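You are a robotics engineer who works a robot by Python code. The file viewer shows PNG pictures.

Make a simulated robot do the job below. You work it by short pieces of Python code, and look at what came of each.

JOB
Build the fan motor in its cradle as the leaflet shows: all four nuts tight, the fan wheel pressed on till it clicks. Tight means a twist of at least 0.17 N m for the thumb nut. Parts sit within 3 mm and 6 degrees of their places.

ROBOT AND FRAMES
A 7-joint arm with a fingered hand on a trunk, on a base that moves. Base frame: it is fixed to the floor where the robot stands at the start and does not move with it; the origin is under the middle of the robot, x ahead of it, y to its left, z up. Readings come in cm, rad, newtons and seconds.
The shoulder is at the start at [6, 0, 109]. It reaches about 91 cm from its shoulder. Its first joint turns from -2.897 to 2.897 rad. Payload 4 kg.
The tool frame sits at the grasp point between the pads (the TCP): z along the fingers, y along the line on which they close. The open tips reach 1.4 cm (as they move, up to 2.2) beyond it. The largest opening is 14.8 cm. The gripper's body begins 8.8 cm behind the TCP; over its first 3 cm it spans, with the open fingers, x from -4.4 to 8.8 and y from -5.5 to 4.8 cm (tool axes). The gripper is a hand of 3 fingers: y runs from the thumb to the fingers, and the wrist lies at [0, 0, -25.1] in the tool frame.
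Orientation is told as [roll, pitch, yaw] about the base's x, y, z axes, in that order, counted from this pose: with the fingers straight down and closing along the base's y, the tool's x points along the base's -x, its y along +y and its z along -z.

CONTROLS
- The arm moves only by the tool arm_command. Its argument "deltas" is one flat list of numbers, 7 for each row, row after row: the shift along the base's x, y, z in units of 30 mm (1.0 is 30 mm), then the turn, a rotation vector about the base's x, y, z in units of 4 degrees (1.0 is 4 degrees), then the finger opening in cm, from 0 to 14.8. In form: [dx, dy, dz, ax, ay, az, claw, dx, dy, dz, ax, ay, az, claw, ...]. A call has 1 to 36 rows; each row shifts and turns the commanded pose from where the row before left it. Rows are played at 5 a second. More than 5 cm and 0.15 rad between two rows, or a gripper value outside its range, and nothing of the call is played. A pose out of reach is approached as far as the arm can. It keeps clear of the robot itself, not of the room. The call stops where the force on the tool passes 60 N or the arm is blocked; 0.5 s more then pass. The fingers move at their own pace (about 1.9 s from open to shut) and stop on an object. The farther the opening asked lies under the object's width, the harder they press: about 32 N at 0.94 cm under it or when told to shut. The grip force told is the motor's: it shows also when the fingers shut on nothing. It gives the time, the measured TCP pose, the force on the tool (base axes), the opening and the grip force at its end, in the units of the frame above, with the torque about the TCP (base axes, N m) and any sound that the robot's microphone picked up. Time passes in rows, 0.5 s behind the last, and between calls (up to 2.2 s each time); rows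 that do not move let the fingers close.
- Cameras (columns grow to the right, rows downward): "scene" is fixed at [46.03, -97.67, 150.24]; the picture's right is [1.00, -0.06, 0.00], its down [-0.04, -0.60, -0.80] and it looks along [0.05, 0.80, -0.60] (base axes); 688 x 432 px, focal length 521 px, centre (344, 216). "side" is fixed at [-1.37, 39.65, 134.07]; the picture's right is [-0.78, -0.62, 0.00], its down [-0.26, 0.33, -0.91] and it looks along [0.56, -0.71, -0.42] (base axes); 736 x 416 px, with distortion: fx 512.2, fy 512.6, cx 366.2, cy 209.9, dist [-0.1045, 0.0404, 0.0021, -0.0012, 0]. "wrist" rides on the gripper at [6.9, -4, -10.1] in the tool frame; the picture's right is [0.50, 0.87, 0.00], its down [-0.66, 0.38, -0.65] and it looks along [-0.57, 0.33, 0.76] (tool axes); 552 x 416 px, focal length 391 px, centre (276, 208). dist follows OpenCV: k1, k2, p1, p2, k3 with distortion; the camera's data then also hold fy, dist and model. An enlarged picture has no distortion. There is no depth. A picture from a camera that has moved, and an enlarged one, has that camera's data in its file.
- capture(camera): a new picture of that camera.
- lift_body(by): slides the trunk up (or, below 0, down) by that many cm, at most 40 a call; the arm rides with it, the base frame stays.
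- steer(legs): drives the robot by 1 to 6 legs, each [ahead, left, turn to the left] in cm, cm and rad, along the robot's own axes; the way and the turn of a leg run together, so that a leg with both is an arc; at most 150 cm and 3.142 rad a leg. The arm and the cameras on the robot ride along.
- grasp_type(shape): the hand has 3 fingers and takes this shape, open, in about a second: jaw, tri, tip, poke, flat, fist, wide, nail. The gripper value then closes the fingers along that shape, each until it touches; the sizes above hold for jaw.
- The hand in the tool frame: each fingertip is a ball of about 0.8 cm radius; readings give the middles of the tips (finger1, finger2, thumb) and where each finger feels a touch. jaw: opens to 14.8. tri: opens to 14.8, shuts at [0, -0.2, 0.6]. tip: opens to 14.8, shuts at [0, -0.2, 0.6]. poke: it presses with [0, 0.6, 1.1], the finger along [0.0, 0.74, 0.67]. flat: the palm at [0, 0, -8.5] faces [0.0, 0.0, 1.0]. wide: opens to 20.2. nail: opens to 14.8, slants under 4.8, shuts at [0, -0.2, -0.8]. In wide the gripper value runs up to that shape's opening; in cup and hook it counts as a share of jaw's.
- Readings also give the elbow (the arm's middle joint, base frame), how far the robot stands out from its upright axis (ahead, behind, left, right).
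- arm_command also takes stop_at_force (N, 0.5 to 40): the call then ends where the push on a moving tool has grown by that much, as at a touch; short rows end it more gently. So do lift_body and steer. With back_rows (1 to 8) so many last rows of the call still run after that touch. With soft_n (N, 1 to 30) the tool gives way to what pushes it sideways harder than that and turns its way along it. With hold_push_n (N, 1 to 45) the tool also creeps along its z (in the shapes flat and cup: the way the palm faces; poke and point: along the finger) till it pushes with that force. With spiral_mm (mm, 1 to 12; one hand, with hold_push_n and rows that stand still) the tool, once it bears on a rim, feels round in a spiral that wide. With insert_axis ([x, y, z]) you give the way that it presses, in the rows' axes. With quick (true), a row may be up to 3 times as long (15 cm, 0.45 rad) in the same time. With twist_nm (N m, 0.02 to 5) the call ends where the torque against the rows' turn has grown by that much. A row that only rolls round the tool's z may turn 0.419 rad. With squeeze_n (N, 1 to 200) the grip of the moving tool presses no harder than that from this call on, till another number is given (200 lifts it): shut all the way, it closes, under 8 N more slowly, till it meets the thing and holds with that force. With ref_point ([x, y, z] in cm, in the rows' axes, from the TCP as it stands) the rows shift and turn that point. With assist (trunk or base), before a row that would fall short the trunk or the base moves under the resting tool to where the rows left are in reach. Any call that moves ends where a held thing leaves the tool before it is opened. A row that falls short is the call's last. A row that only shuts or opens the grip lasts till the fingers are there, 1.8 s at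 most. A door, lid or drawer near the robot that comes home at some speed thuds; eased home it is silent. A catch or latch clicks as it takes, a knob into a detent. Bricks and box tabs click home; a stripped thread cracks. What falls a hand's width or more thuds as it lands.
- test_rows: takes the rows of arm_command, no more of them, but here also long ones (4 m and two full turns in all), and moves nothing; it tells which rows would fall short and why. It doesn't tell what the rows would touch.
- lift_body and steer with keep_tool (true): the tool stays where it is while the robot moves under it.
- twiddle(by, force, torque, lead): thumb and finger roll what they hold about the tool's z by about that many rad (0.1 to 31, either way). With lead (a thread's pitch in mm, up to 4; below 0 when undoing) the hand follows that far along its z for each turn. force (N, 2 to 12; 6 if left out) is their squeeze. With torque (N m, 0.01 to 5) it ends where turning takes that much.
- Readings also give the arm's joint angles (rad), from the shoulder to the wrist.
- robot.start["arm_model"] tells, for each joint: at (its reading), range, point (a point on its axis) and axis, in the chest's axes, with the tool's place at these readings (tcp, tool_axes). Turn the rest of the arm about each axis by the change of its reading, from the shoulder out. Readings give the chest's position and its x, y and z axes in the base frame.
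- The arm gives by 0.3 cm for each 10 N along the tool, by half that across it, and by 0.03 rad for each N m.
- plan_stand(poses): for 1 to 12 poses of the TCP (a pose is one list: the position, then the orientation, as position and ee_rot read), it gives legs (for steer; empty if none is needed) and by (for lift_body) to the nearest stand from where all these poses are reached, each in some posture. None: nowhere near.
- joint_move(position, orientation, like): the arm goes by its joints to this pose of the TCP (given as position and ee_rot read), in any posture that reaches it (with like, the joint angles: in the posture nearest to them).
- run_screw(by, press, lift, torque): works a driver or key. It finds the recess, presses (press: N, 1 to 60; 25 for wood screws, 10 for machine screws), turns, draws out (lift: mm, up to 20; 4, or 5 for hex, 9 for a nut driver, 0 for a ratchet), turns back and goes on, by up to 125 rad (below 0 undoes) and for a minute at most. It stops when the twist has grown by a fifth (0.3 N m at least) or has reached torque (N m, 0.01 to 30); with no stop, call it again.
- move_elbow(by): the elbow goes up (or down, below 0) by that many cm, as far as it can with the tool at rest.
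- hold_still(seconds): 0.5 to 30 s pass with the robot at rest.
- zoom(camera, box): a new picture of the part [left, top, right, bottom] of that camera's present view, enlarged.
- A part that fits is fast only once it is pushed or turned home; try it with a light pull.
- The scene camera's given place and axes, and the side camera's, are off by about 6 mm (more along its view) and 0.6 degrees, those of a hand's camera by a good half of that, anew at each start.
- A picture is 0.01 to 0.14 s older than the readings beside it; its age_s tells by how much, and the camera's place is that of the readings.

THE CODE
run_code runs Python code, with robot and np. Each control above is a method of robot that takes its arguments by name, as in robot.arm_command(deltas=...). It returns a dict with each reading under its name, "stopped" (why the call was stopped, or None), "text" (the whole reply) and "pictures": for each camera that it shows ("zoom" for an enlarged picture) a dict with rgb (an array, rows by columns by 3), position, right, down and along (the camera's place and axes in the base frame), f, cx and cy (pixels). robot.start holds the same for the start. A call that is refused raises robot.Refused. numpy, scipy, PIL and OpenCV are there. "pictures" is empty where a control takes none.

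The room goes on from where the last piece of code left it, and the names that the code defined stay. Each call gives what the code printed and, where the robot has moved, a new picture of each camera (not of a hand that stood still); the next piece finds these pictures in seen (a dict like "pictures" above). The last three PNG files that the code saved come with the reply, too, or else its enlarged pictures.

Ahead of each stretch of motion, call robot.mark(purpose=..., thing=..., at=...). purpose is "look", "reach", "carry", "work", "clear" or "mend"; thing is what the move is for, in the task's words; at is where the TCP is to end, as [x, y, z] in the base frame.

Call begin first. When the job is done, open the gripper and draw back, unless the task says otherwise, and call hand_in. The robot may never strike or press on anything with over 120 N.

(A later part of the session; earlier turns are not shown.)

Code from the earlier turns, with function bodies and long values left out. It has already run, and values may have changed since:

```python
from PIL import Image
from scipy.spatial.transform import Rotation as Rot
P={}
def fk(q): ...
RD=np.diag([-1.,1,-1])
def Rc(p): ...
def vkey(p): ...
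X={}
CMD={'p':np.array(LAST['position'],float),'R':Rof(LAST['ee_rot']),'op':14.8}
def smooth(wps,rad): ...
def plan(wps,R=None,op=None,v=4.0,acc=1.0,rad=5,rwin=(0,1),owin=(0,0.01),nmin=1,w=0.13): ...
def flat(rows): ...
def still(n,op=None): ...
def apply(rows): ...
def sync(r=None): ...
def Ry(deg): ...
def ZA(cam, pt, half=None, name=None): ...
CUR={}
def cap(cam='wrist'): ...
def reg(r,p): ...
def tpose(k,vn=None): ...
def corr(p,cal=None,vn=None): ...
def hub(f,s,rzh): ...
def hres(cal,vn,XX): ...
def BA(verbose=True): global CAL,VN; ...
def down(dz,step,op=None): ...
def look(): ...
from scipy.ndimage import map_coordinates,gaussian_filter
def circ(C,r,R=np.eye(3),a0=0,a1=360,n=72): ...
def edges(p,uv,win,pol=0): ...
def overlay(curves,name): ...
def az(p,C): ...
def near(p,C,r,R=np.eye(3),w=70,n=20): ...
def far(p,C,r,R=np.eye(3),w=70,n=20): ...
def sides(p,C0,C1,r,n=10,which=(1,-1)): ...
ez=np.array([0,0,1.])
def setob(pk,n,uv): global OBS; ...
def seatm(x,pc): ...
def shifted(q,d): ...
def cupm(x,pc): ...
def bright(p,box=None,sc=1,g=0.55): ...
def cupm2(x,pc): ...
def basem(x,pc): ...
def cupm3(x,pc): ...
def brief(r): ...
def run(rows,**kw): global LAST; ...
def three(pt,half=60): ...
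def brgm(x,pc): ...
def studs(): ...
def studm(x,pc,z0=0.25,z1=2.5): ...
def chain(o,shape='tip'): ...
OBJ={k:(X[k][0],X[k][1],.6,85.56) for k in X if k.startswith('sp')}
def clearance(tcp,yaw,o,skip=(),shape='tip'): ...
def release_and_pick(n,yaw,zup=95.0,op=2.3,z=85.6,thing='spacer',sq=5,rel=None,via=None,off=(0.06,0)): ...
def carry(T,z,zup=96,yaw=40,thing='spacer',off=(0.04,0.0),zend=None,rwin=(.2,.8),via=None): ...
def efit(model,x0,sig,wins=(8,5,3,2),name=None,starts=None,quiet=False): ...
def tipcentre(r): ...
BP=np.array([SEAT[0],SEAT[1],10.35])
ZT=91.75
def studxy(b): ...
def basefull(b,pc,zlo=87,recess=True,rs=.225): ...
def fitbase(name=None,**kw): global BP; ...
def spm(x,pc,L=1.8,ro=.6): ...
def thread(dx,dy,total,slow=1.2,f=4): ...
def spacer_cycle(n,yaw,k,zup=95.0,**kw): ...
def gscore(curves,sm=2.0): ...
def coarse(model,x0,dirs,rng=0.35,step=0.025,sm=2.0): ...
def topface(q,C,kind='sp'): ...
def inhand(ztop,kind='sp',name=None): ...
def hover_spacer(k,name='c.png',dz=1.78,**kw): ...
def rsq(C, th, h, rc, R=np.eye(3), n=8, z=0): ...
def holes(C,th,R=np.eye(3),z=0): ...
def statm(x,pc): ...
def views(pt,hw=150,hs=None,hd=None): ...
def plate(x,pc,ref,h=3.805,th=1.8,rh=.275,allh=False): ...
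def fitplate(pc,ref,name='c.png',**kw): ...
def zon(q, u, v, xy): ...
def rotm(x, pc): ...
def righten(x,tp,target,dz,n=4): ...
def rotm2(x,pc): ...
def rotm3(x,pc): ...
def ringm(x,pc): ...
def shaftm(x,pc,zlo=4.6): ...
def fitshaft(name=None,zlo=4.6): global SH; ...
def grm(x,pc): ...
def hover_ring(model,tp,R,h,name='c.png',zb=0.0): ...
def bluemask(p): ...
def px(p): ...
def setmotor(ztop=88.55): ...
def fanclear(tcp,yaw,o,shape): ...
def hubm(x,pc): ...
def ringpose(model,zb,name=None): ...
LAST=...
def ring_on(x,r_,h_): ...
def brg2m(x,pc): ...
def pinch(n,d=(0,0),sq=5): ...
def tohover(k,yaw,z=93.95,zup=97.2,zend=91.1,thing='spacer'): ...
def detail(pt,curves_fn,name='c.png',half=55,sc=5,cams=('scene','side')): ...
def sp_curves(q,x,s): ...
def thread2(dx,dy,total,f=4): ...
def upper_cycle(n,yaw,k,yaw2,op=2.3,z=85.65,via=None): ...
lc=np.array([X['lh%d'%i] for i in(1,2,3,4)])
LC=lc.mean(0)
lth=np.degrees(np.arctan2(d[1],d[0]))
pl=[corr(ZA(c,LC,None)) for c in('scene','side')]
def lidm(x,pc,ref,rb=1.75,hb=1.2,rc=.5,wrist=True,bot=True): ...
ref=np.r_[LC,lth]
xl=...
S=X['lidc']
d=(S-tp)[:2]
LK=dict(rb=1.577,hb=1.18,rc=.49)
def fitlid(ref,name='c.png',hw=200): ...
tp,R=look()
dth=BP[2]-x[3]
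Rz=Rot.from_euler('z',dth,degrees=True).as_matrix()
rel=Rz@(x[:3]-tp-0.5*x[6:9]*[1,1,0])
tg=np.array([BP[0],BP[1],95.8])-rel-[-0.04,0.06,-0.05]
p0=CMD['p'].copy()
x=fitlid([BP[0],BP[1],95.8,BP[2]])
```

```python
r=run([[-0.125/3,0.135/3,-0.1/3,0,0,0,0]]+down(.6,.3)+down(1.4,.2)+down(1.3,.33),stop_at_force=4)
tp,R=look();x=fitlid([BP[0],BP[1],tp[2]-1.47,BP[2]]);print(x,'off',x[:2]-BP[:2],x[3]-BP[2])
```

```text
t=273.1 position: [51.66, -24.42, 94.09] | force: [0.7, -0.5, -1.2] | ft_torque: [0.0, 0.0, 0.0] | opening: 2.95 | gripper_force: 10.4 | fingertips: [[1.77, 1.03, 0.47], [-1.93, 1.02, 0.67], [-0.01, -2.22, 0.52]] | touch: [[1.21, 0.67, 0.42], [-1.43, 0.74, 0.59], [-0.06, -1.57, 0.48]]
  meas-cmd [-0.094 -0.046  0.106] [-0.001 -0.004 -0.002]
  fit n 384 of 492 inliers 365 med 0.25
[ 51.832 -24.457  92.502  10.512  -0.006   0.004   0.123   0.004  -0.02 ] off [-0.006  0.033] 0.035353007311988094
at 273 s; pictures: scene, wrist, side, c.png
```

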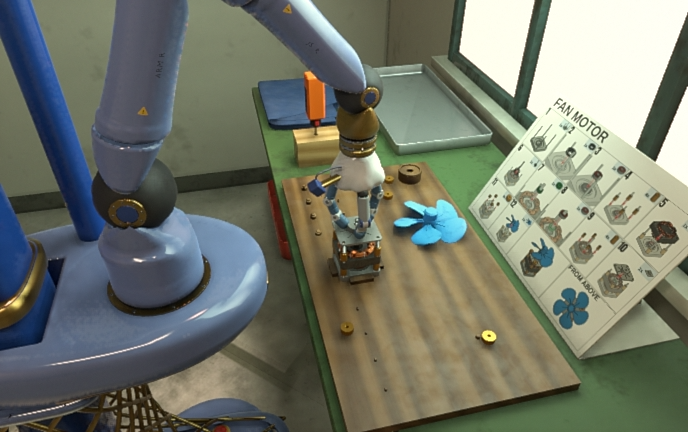

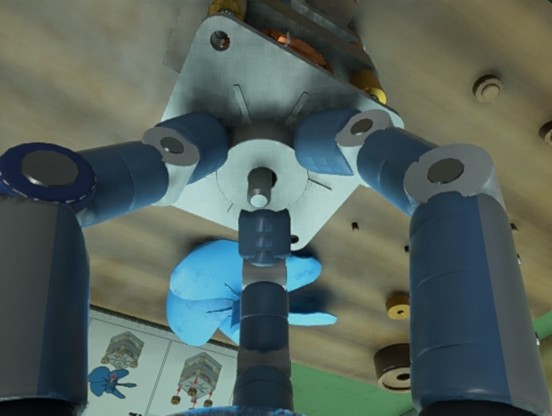

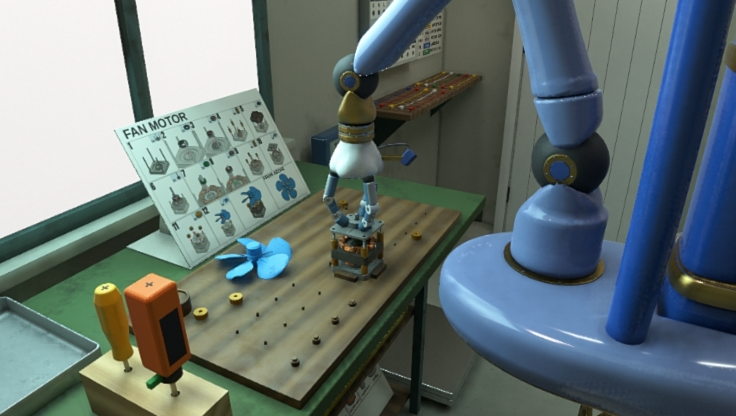

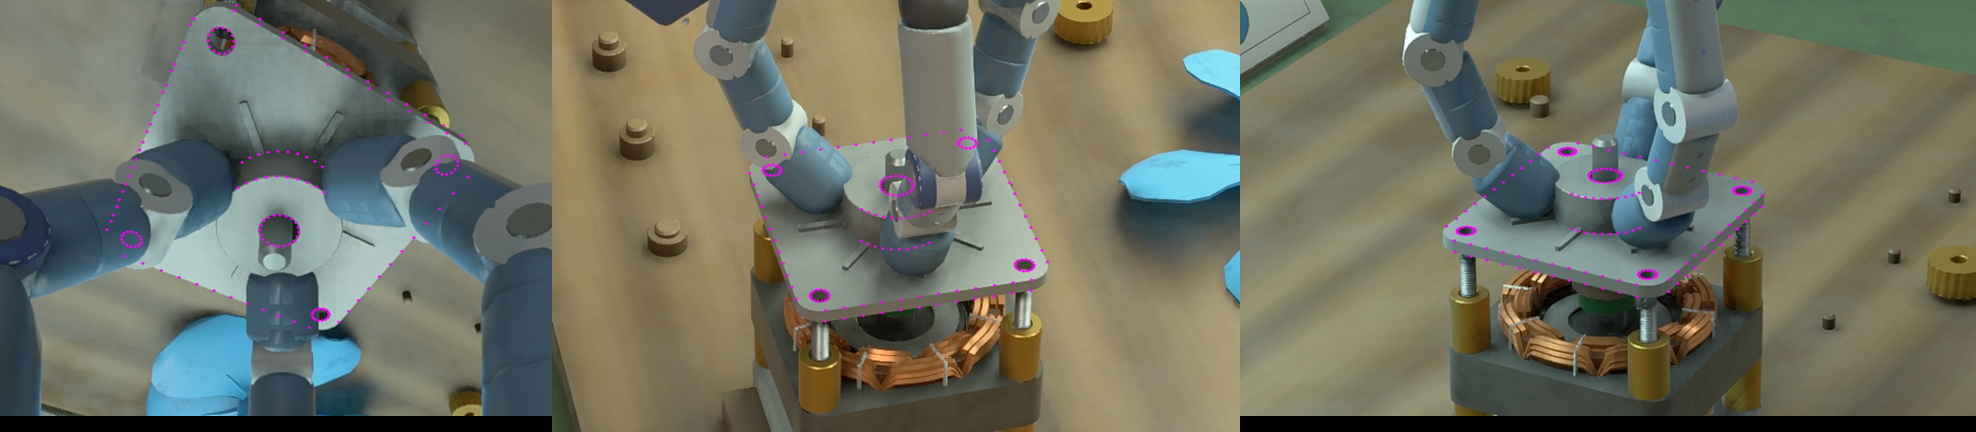

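```python
r=run([[0,-0.025/3,-0.12/3,0,0,0,0]]+down(2.1,.14),stop_at_force=6)
tp,R=look();x=fitlid([BP[0],BP[1],tp[2]-1.5,BP[2]]);print(x,'off',x[:2]-BP[:2],x[3]-BP[2])
```

```text
t=277.0 position: [51.8, -24.43, 92.18] | force: [-1.4, 0.2, 2.6] | ft_torque: [0.03, -0.01, -0.03] | opening: 2.87 | gripper_force: 10.5 | fingertips: [[1.52, 0.85, 0.44], [-1.71, 0.88, 0.4], [-0.07, -1.82, 0.41]] | touch: [[1.3, 0.58, 0.38], [-1.56, 0.76, 0.57], [0.07, -1.56, 0.43]] | stopped in row 16: the force on the tool changed by as much as was asked; the commanded pose now lies on the row's line, as far along as the tool got
  meas-cmd [ 0.046 -0.031  0.416] [-0.001 -0.006 -0.003]
  fit n 392 of 492 inliers 337 med 0.26
[ 51.95  -24.482  90.739  10.796   0.      0.      0.055  -0.057  -0.008] off [0.112 0.008] 0.31897591906002987
at 277 s; pictures: scene, wrist, side, c.png
```

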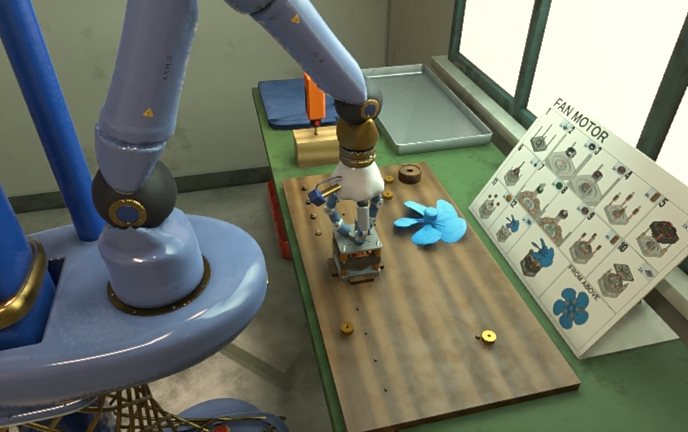

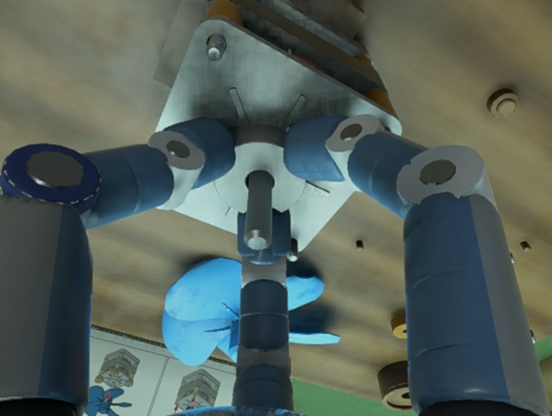

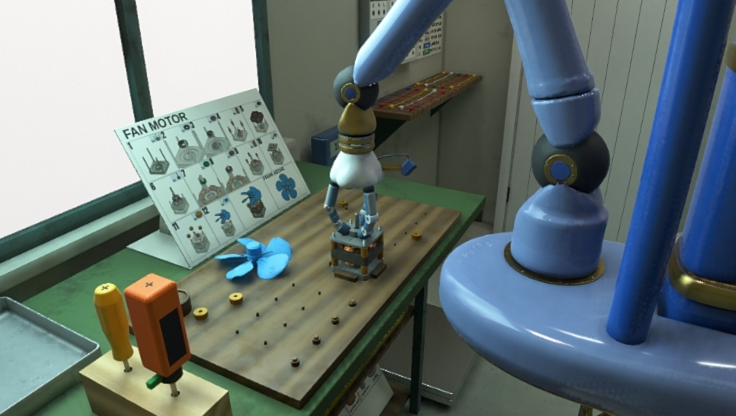

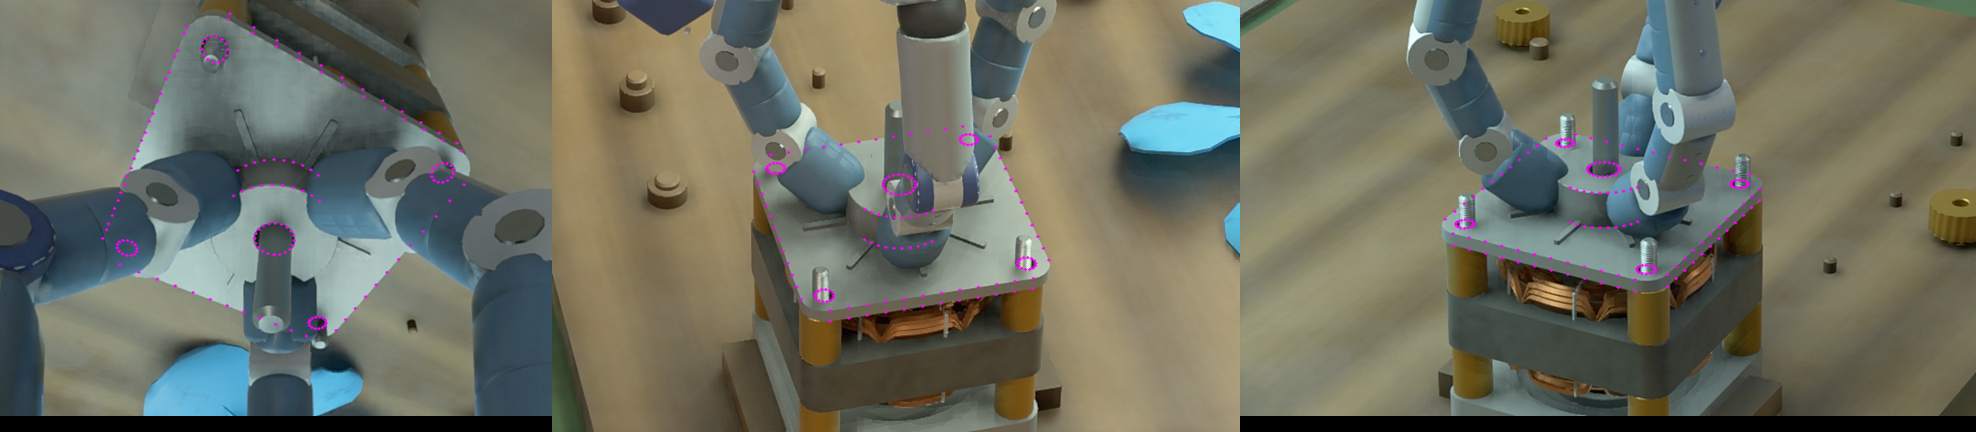

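```python
LIDP=x[:4].copy()
for k in [k for k in OBJ if k.startswith(('lid','sp','brg2','shaft'))]: OBJ.pop(k)
OBJ['holder']=(66.7,5.24,2.8,86.3)
for n in('nut3','nut2','nut4','nut1'):
    print(n,[(y,clearance([*X[n][:2],85.45],y,3.2,(n,))[0],fanclear([*X[n][:2],85.45],y,3.2,'tip') if n=='nut2' else '') for y in range(-40,71,10)])
q=corr(P['wFa']);s=np.array([49.342,-28.018]);
g=q['rgb'].astype(float).mean(2);zs=np.arange(90.45,91.5,.002)
uv=np.array([[455+ (v-60)*0.06,v] for v in np.arange(60,235,.25)]);prof=np.mean([map_coordinates(g,[uv[:,1]+0,uv[:,0]+du],order=1) for du in range(-18,-5,2)],0)
zz=np.array([zon(q,u+20,v,s) for u,v in uv]);prof=prof-gaussian_filter(prof,30)
for p_ in(.05,.06,.07,.075,.08,.09,.1,.125): print(p_,round(abs((prof*np.exp(2j*np.pi*zz/p_)).sum()),1))
Image.fromarray(bright(q,[400,20,552,350],3)).save('a.png')
```

```text
nut3 [(-40, -0.01, ''), (-30, 0.07, ''), (-20, 0.31, ''), (-10, 0.64, ''), (0, 1.02, ''), (10, 1.42, ''), (20, 1.74, ''), (30, 1.48, ''), (40, 1.08, ''), (50, 0.7, ''), (60, 0.36, ''), (70, 0.1, '')]
nut2 [(-40, 1.89, np.float64(2.18)), (-30, 2.42, np.float64(2.78)), (-20, 2.97, np.float64(3.37)), (-10, 2.84, np.float64(2.79)), (0, 2.36, np.float64(2.16)), (10, 1.95, np.float64(1.61)), (20, 1.66, np.float64(1.16)), (30, 1.5, np.float64(0.87)), (40, 1.18, np.float64(0.78)), (50, 1.05, np.float64(0.96)), (60, 1.14, np.float64(1.25)), (70, 1.44, np.float64(1.64))]
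nut4 [(-40, 0.46, ''), (-30, 0.2, ''), (-20, -0.03, ''), (-10, -0.2, ''), (0, -0.27, ''), (10, -0.25, ''), (20, -0.14, ''), (30, 0.06, ''), (40, 0.3, ''), (50, 0.57, ''), (60, 0.85, ''), (70, 0.74, '')]
nut1 [(-40, -1.0, ''), (-30, -1.0, ''), (-20, -1.0, ''), (-10, -1.0, ''), (0, -1.0, ''), (10, -1.0, ''), (20, -0.79, ''), (30, -0.17, ''), (40, 0.44, ''), (50, 0.71, ''), (60, 0.14, ''), (70, -0.5, '')]
0.05 17.7
0.06 16.5
0.07 31.0
0.075 101.2
0.08 99.4
0.09 123.3
0.1 61.9
0.125 91.3
at 277 s; pictures: a.png
```

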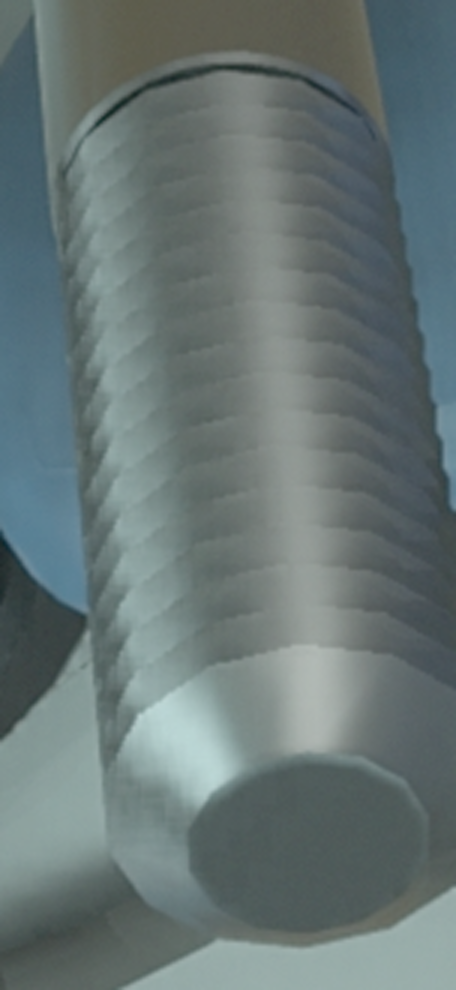

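```python
def release_and_reach(n,yaw,rel,op=3.2,z=85.5,zup=97.5,thing0='thumb nut',rwin=(.25,.8),open_first=True):
    p0=CMD['p'].copy();S=X[n]
    robot.mark(purpose='clear',thing=thing0,at=[p0[0],p0[1],zup])
    if open_first: run([[0,0,0,0,0,0,rel]])
    else: CMD['op']=rel
    robot.mark(purpose='reach',thing='thumb nut',at=[S[0],S[1],z])
    t=S[:2]+[0.03,-0.03]
    run(plan([[p0[0],p0[1],zup+1],[t[0],t[1],zup-1],[t[0],t[1],z+.12]],R=Ry(yaw),op=op,v=3.5,acc=.75,rad=[2.0,5],rwin=rwin,owin=(.25,.4)))
    tp,R=look();print('tool-part',tp[:2]-S[:2],tp[2]);return tp
tp=release_and_reach('nut3',-12,4.2,thing0='lid')
ZA('wrist',X['nut3'],90,'a.png');fitbase('b.png',zlo=90.9,recess=False)
x=efit(lambda x:lidm(np.r_[x,0,0,0,0,0],pl,LIDP,wrist=False,**LK),LIDP,[.2]*3+[2],wins=(5,3,2)) if False else None
```

```text
t=278.5 position: [51.78, -24.28, 92.28] | force: [-1.0, -0.1, 6.4] | mean force: [-0.06, 0.18, 4.03] | ft_torque: [-0.03, 0.01, -0.02] | opening: 4.63 | gripper_force: 10.0 | fingertips: [[2.39, 1.43, 0.51], [-2.57, 1.55, 0.6], [-0.07, -3.17, 0.65]] | touch: [[2.3, 1.43, 1.48], [-2.49, 1.59, 1.5], [0.03, -3.43, 1.5]]
  meas-cmd [0.026 0.119 0.1  ] [-0.001 -0.006 -0.003]
t=281.7 position: [49.22, -40.62, 85.49] | force: [0.2, 0.2, 0.1] | ft_torque: [0.02, 0.01, 0.01] | opening: 3.09 | gripper_force: 0.1 | fingertips: [[2.11, 1.25, 0.57], [-2.2, 1.17, 0.65], [-0.04, -2.4, 0.56]]
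  meas-cmd [-0.037 -0.007 -0.13 ] [-0.003 -0.001 -0.002]
tool-part [-0.038 -0.037] 85.48368963067891
  fit n 158 of 224 inliers 138 med 0.26
base [ 51.827 -24.503  10.617]
at 282 s; pictures: scene, wrist, side, a.png, b.png
```

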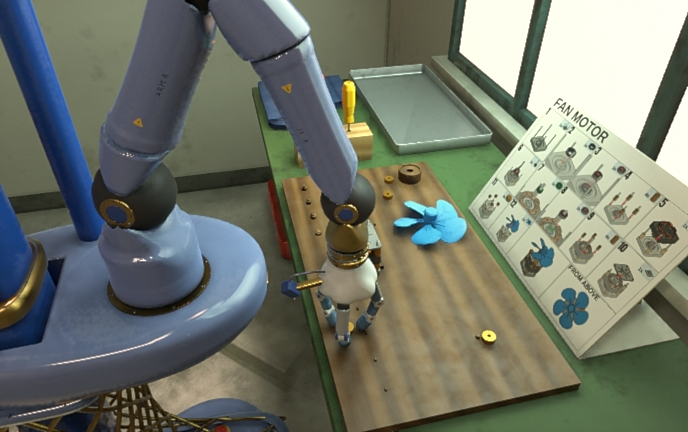

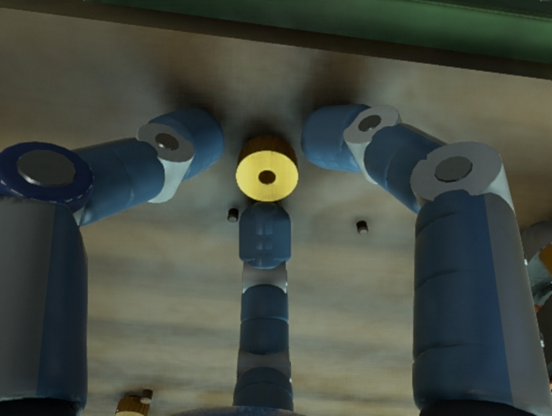

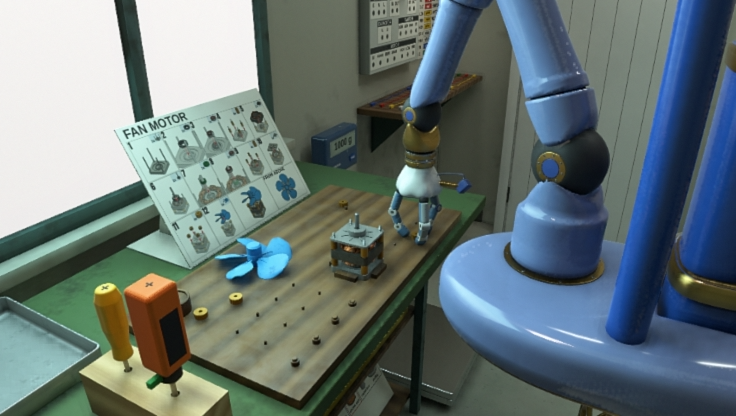

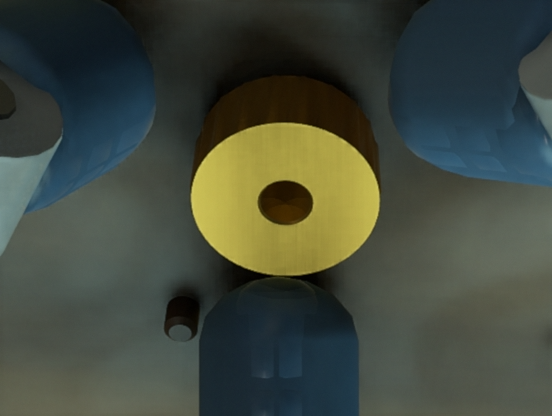

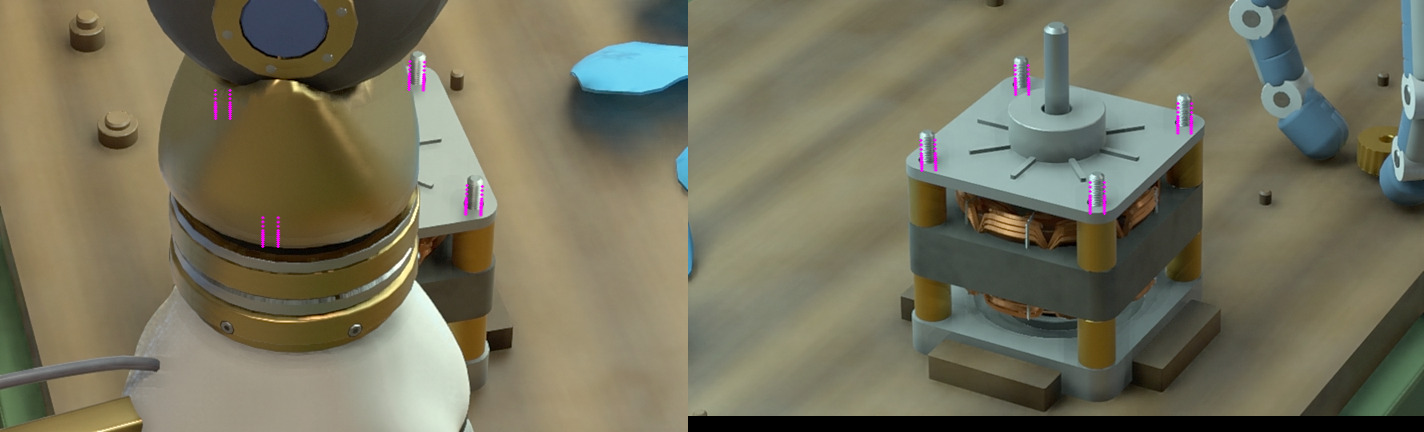

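```python
def nutc(q,C,Rr=np.eye(3),wrist=False):
    n=Rr[:,2];C=np.array(C)   # C: centre of the top face
    if wrist: return [near(q,C,1.05,Rr,35,12),far(q,C,1.05,Rr,95,24),(q,circ(C,.305,Rr,n=18)),near(q,C-1.0*n,1.05,Rr,22,8)]
    return [(q,circ(C,1.06,Rr,n=36)),(q,circ(C,.29,Rr,n=14)),near(q,C-.99*n,1.06,Rr,70,14)]
def studtops(q,b,ks='ABCD',z1=.85):
    o=[]
    for k in ks: s=np.r_[studxy(b)[k],ZT];o+=sides(q,s-.25*ez,s-z1*ez,.225,6)+[far(q,s-.06*ez,.17,w=70,n=6)]
    return o
def lidc(q,L): return [(q,s) for s in rsq(L[:3],L[3],3.8,.7,n=14)]+[near(q,L[:3]+1.18*ez,1.577,w=110,n=20)]
def fitmotor(free='ABCD',name=None):
    global BP,LIDP
    pc=[corr(ZA(c,[BP[0],BP[1],90.5],None)) for c in('scene','side')]
    for q in pc:q['_c']={}
    def m(x):
        o=[]
        for q in pc: o+=studtops(q,x[:3],free)+lidc(q,np.r_[x[3:5],90.742,x[5]])
        return o
    x=efit(m,np.r_[BP,LIDP[:2],LIDP[3]],[.08,.08,1,.08,.08,1],wins=(4,3,2),name=name)
    BP=x[:3].copy();LIDP=np.r_[x[3:5],90.742,x[5]];print('base',BP,'lid',LIDP)
def nutfit(k,ztop,free,name='c.png',tiltsig=.05):
    tp,R=look();fitmotor(free);s=np.r_[studxy(BP)[k],ZT]
    pc=three(np.r_[tp[:2],ztop-.5],60);pw=corr(CUR['wrist']);pw['_c']={};pw2=corr(ZA('wrist',[(BP[0]+s[0])/2,(BP[1]+s[1])/2,91],190));pw2['_c']={}
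    sh=efit(lambda d:lidc(shifted(pw2,d),LIDP),[0,0,0],[.1]*3,wins=(8,5,3,2),starts=[[0,0,0],[.1,0,0],[-.1,0,0],[0,.1,0],[0,-.1,0]])
    c=tp+R@np.r_[tipcentre(LAST),0]+sh
    tw=coarse(lambda x:nutc(shifted(pc[0],sh),[x[0],x[1],ztop],wrist=True),c[:2],[[1,0],[0,1]],.3,.03)
    def m(x):
        Rr=Rot.from_rotvec([x[3],x[4],0]).as_matrix()
        return nutc(shifted(pc[0],x[5:8]),x[:3],Rr,True)+lidc(shifted(pw2,x[5:8]),LIDP)+nutc(pc[1],x[:3],Rr)+nutc(pc[2],x[:3],Rr)
    x=efit(m,np.r_[tw,ztop,0,0,sh],[.15]*3+[tiltsig]*2+[.1]*3,wins=(6,4,2),starts=[[0,0,0],[0,0,.08],[0,0,-.08]])
    overlay([cc for cc in m(x)]+studtops(pc[1],BP,k)+studtops(pc[2],BP,k),name)
    n=Rot.from_rotvec([x[3],x[4],0]).as_matrix()[:,2];b=x[:3]-1.3*n
    print('nut top',x[:3],'tilt',x[3:5],'shift',x[5:],'bottom-stud',b-s);return x,b-s
YAWS=dict(A=-4.5,B=25.5,C=55.5,D=-34.5)
r=pinch('nut3',(0,0),6);assert 1.5<r['opening']<2.4
gz=tp[2]-85.07
tohover('D',YAWS['D'],z=ZT+0.4+1.3+gz+.08,zend=93.3,thing='thumb nut')
x,off=nutfit('D',LAST['position'][2]-gz,'ABC')
```

```text
t=283.2 position: [49.2, -40.63, 85.51] | force: [0.0, -0.3, 0.6] | mean force: [-0.12, -0.03, 0.36] | ft_torque: [-0.01, 0.03, 0.0] | opening: 1.74 | gripper_force: 6.2 | fingertips: [[1.5, 0.87, 0.55], [-1.39, 0.92, 0.66], [0.0, -1.54, 0.68]] | touch: [[0.94, 0.49, 0.64], [-0.88, 0.57, 0.59], [-0.01, -0.95, 0.52]]
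  meas-cmd [-0.057 -0.017 -0.11 ] [-0.004 -0.003 -0.002]
t=286.1 position: [49.24, -28.34, 93.85] | force: [0.2, -0.9, -0.4] | ft_torque: [-0.01, -0.02, 0.04] | opening: 1.74 | gripper_force: 5.5 | fingertips: [[1.5, 0.87, 0.55], [-1.39, 0.92, 0.66], [0.0, -1.54, 0.68]] | touch: [[0.98, 0.41, 0.55], [-0.93, 0.68, 0.57], [-0.03, -0.96, 0.61]]
  meas-cmd [-0.088 -0.126 -0.094] [-0.004 -0.002 -0.004]
  fit n 222 of 260 inliers 193 med 0.26
base [ 51.831 -24.505  10.56 ] lid [ 51.849 -24.473  90.742  10.655]
  fit n 42 of 76 inliers 39 med 0.26
  fit n 187 of 266 inliers 158 med 0.32
nut top [ 49.387 -28.29   93.581] tilt [-0.012 -0.006] shift [ 0.154 -0.094  0.003] bottom-stud [ 0.044 -0.182  0.531]
at 286 s; pictures: scene, wrist, side
```

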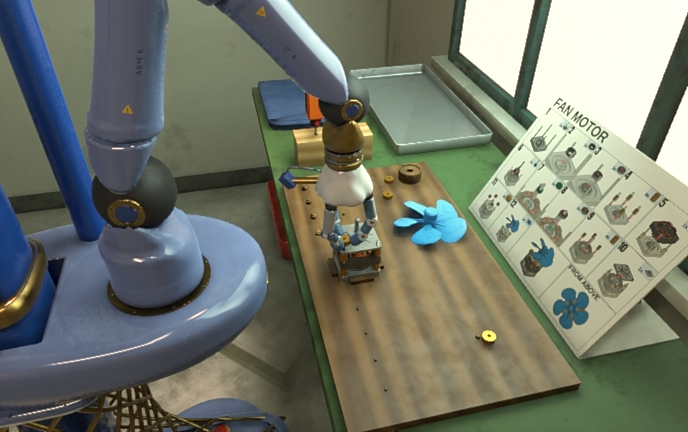

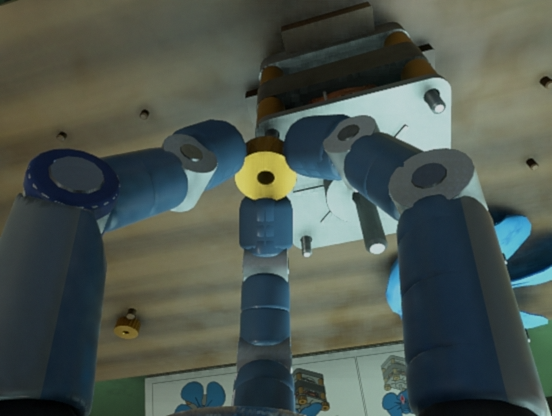

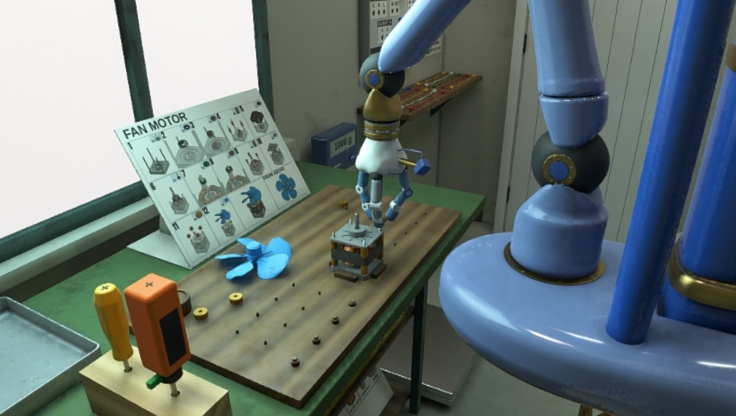

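```python
def nutdetail(x,k,name='b.png'):
    s=np.r_[studxy(BP)[k],ZT];Rr=Rot.from_rotvec([x[3],x[4],0]).as_matrix()
    detail((x[:3]+s)/2,lambda q:nutc(q,x[:3],Rr)+studtops(q,BP,k),name,half=85,sc=4)
nutdetail(x,'D');print(Image.open('c.png').size);Image.open('c.png').resize((1900,325)).save('a.png')
```

```text
(2528, 432)
at 286 s; pictures: b.png, a.png
```

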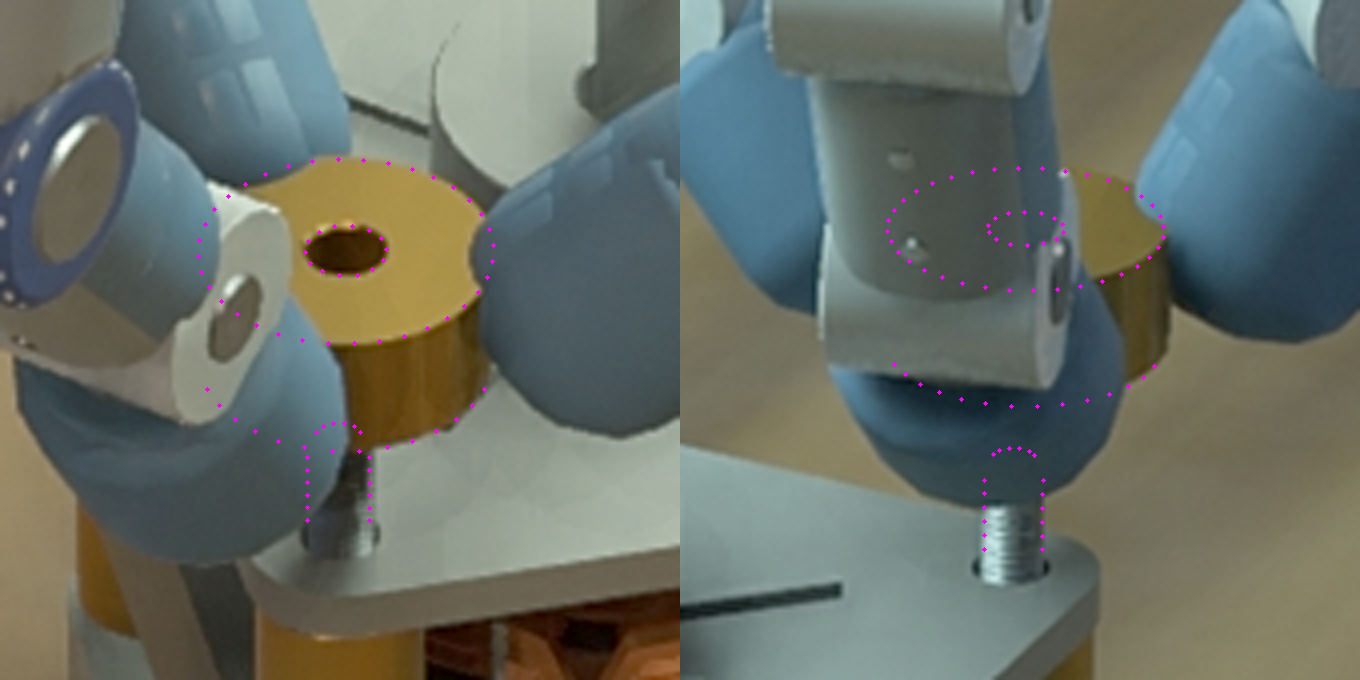

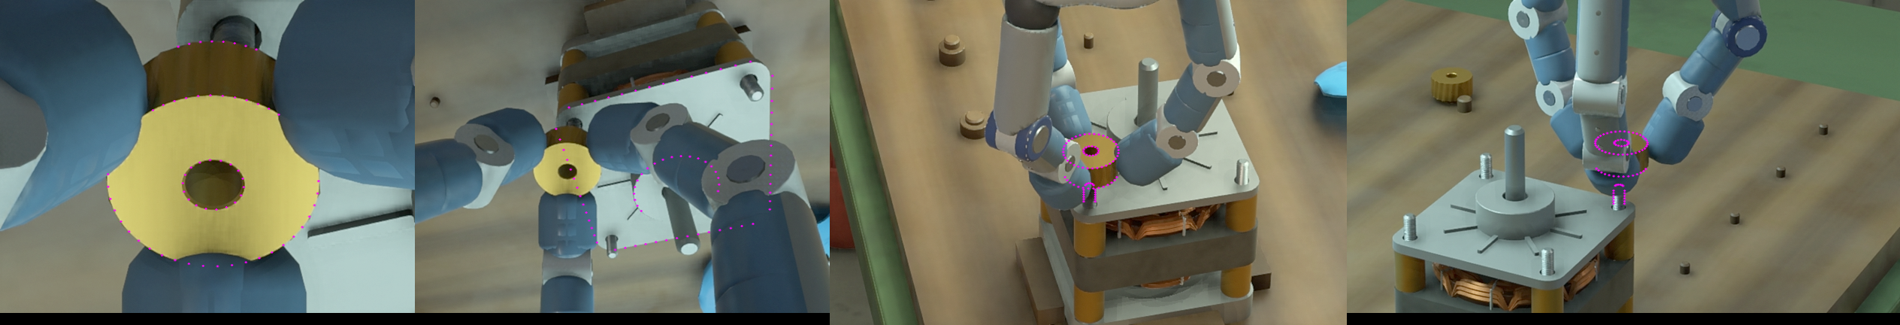

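```python
r=run([[-0.04/3,0.16/3,0,0,0,0,0]]+down(.2,.2)+down(1.1,.1),stop_at_force=2.5)
x,off=nutfit('D',LAST['position'][2]-gz+.08,'ABC');nutdetail(x,'D')
```

```text
t=289.2 position: [49.5, -28.07, 92.75] | force: [-0.3, -0.1, 0.6] | ft_torque: [0.0, 0.01, -0.03] | opening: 1.74 | gripper_force: 6.1 | fingertips: [[1.5, 0.87, 0.55], [-1.39, 0.92, 0.66], [0.0, -1.54, 0.68]] | touch: [[1.0, 0.55, 0.54], [-0.85, 0.57, 0.62], [0.01, -1.09, 0.52]] | stopped in row 13: the force on the tool changed by as much as was asked; the commanded pose now lies on the row's line, as far along as the tool got
  meas-cmd [ 0.212 -0.016  0.106] [-0.004 -0.002 -0.004]
  fit n 208 of 260 inliers 186 med 0.26
base [ 51.829 -24.489  10.593] lid [ 51.848 -24.466  90.742  10.518]
  fit n 42 of 76 inliers 38 med 0.28
  fit n 187 of 266 inliers 155 med 0.35
nut top [ 49.39  -28.125  92.347] tilt [ 0.    -0.015] shift [ 0.159 -0.126 -0.134] bottom-stud [ 0.06  -0.015 -0.703]
at 289 s; pictures: scene, wrist, side, b.png
```

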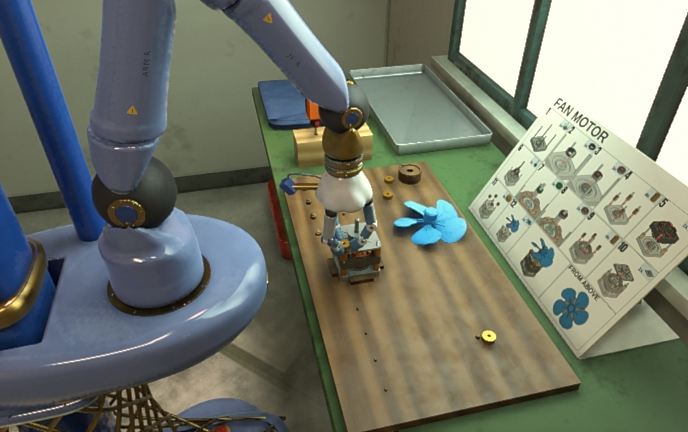

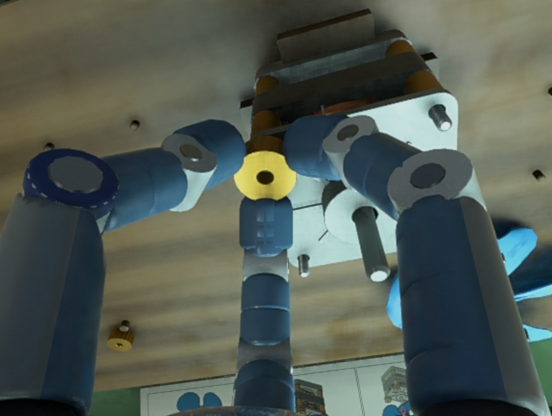

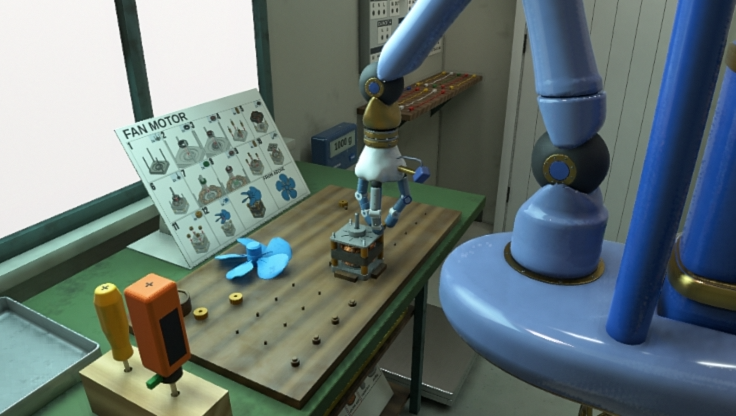

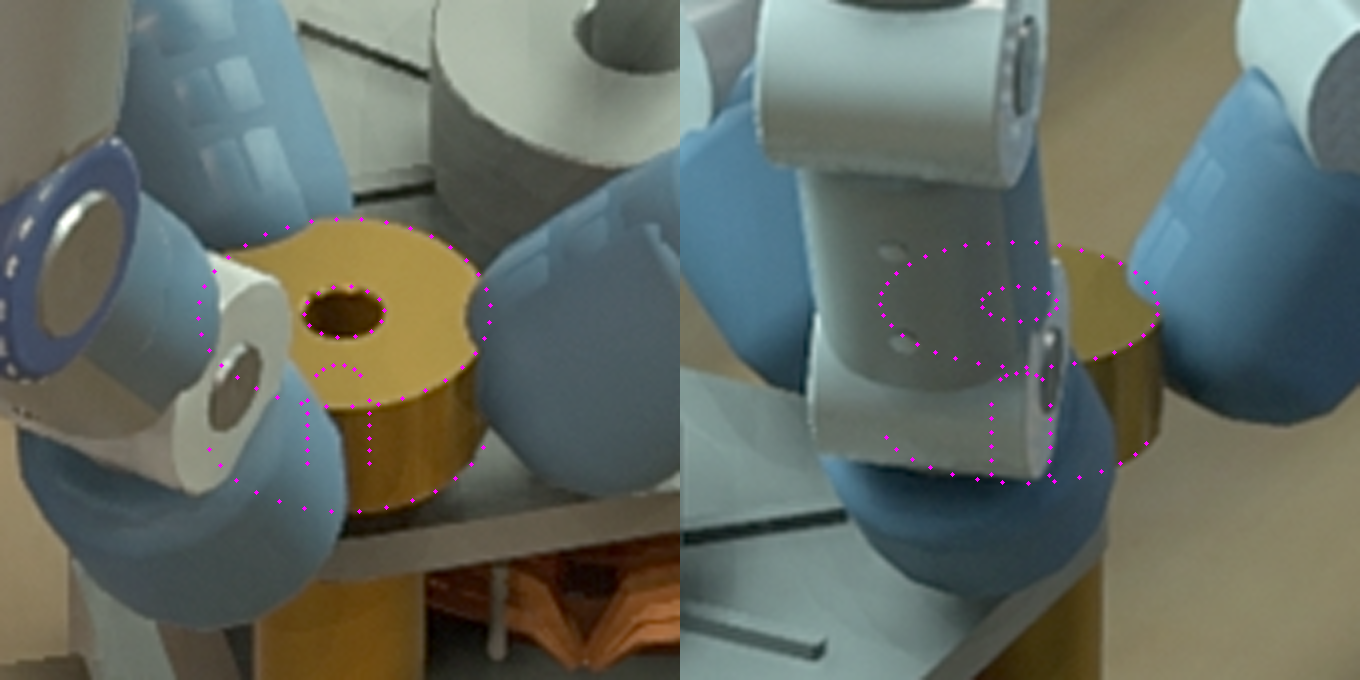

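```python
robot.mark(purpose='work',thing='thumb nut',at=[49.4,-28.1,92.4])
print(LAST['joint angles'])
r=robot.twiddle(by=0.4,force=6,lead=0.8);LAST=r;print(r['text'])
```

```text
[0.143, 0.155, 0.208, 2.36, -0.059, 0.63, -0.67]
t: 294.8
position: [49.49, -28.05, 92.73]
ee_rot: [0.0, -0.002, -1.009]
force: [-0.4, 0.8, 0.8]
mean force: [-0.09, -0.08, 0.52]
ft_torque: [0.0, 0.01, 0.03]
opening: 2.52
gripper_force: 0.1
shape: tip
fingertips: [[1.73, 1.05, 0.66], [-1.75, 1.04, 0.59], [-0.02, -2.07, 0.6]]
joint angles: [0.093, 0.155, 0.154, 2.36, -0.045, 0.63, -0.281]
elbow: [27.85, -33.99, 141.93]
trunk travel left (down, up): [-52.6, 6.4]
robot x, y, heading: [13.31, -36.66, 0.185]
stands out: [42.2, 32.8, 32.4, 32.5]
chest position: [13.43, -36.35, 109.06]
chest axes: [[0.9829, 0.1844, 0.0], [-0.1844, 0.9829, -0.0001], [0.0, 0.0001, 1.0]]
fingers rolled: 0.401
strokes: 1
at 295 s; pictures: scene, wrist, side
```

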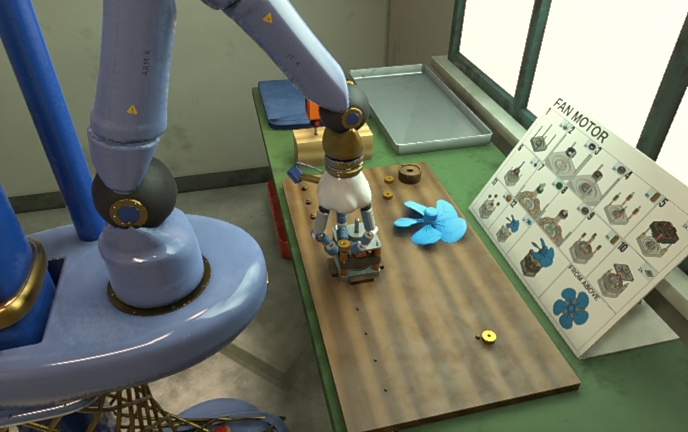

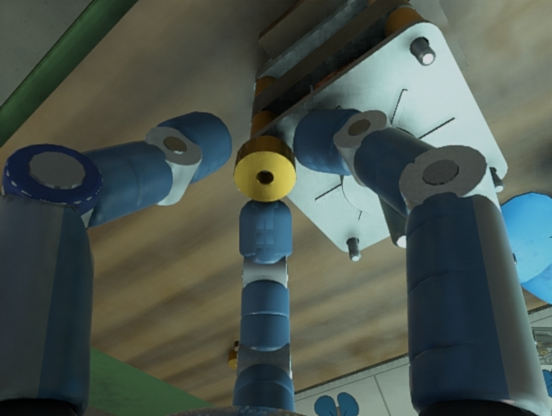

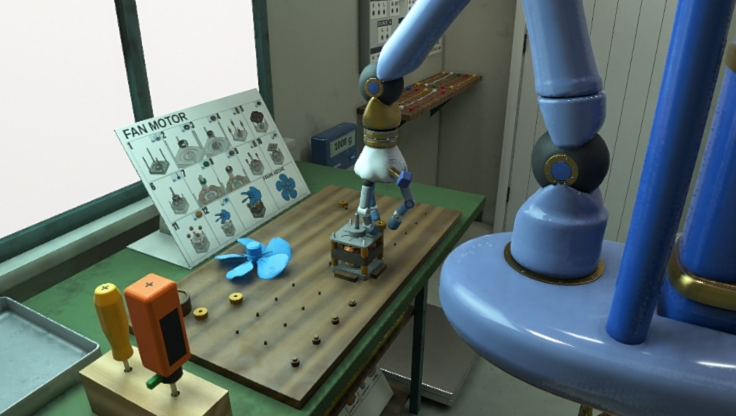

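```python
sync();CMD['R']=Ry(np.degrees(LAST['ee_rot'][2]));CMD['op']=2.55
def nut_in_tool(k,ztop_guess,free,name=None):
    x,off=nutfit(k,ztop_guess,free,tiltsig=.01);tp,R=tpose(vkey(CUR['wrist']));t=tp+x[5:8]
    print('nut-tool',x[:3]-t,'tool',t);return x,x[:3]-t
x,d=nut_in_tool('D',92.35,'ABC')
def yawnow(): return np.degrees(Rot.from_matrix(CMD['R']@RD).as_euler('xyz')[2])
def roll(deg,op,step=24.0):
    n=int(np.ceil(abs(deg)/step-1e-6));return [[0,0,0,0,0,deg/n/4,op]]*n if n else []
def strokes(n,amp=72.0,shut=1.0,opn=2.75):
    rows=[]
    for i in range(n): rows+=[[0,0,0,0,0,0,shut]]+roll(-amp,shut,24.001)+[[0,0,0,0,0,0,opn]]+roll(amp,opn,24.001)
    return rows
```

```text
  fit n 227 of 260 inliers 204 med 0.26
base [ 51.824 -24.48   10.643] lid [ 51.847 -24.467  90.742  10.579]
  fit n 58 of 76 inliers 53 med 0.23
  fit n 222 of 266 inliers 198 med 0.3
nut top [ 49.377 -28.107  92.336] tilt [ 0.019 -0.018] shift [-0.039 -0.131  0.019] bottom-stud [ 0.054  0.019 -0.714]
nut-tool [ 0.003  0.089 -0.408] tool [ 49.374 -28.196  92.743]
at 295 s; pictures: none, as the robot has not moved
```

```python
robot.mark(purpose='work',thing='thumb nut',at=[49.49,-27.97,92.5])
rows=[[0,0.08/3,-0.23/3,0,0,0,2.88]]+roll(1.5-yawnow(),2.88,24.001)+strokes(2)
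r=run(rows,squeeze_n=8,twist_nm=0.15)
print(yawnow(), np.degrees(r['ee_rot'][2]))
x,o=nut_in_tool('D',92.2,'ABC')
```

```text
t=302.7 position: [49.28, -27.94, 92.49] | force: [-0.1, -1.0, -0.2] | ft_torque: [-0.01, -0.03, -0.02] | opening: 2.72 | gripper_force: 0.1 | fingertips: [[1.73, 1.05, 0.66], [-1.87, 0.98, 0.6], [-0.03, -2.17, 0.67]] | touch: [-, [-2.39, 1.93, 0.47], -]
  meas-cmd [-0.21  0.03 -0.01] [ 0.001 -0.002  0.005]
1.4999999999999896 1.776169164905552
  fit n 205 of 260 inliers 186 med 0.25
base [ 51.816 -24.471  10.263] lid [ 51.818 -24.382  90.742  10.347]
  fit n 54 of 76 inliers 48 med 0.23
  fit n 212 of 266 inliers 179 med 0.4
nut top [ 49.331 -28.077  92.319] tilt [ 0.006 -0.016] shift [ 0.138  0.011 -0.117] bottom-stud [ 0.036  0.009 -0.731]
nut-tool [-0.106 -0.125 -0.043] tool [ 49.437 -27.951  92.362]
at 303 s; pictures: scene, wrist, side
```

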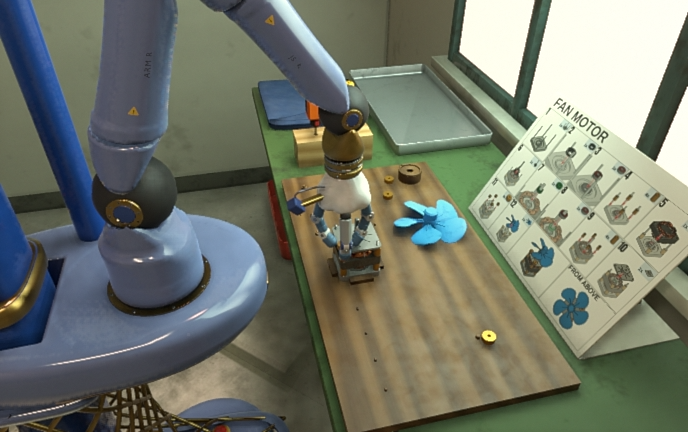

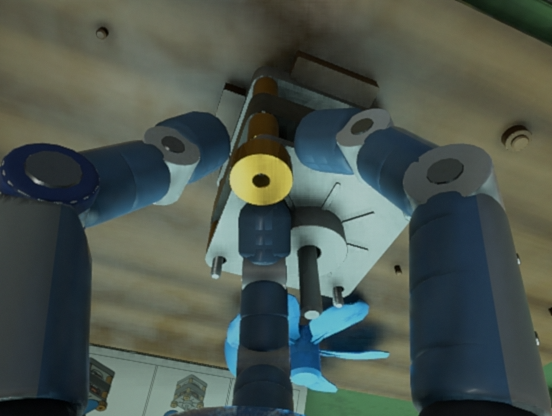

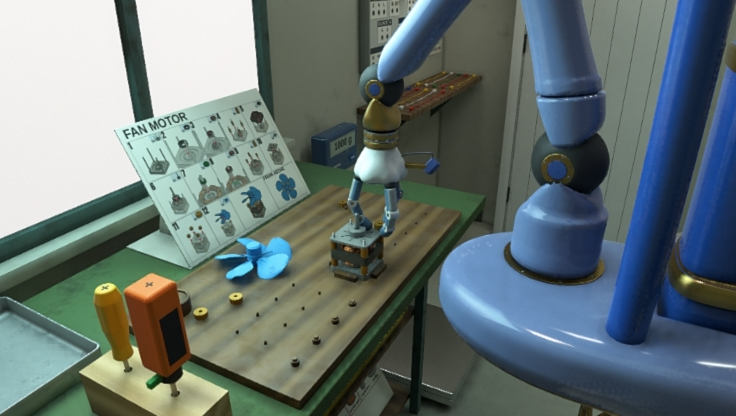

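```python
rows=[[-0.03/3,-0.1/3,0.08/3,0,0,-4/4,2.72]]+[[0,0,0,0,0,0,1.0]]+roll(-32,1.0)
r=run(rows,squeeze_n=8,twist_nm=0.15)
print(tipcentre(r),yawnow())
```

```text
t=304.9 position: [49.27, -28.05, 92.39] | force: [0.7, 2.5, 0.4] | ft_torque: [0.02, 0.01, 0.04] | opening: 1.9 | gripper_force: 7.5 | fingertips: [[1.47, 0.86, 0.56], [-1.4, 0.97, 0.61], [0.01, -1.53, 0.59]] | touch: [[1.08, 0.44, 0.6], [-0.93, 0.69, 0.69], [-0.04, -0.9, 0.44]]
  meas-cmd [-0.19  0.02 -0.19] [-0.003 -0.005 -0.001]
[0.004 0.114] -34.500000000000036
at 305 s; pictures: scene, wrist, side
```

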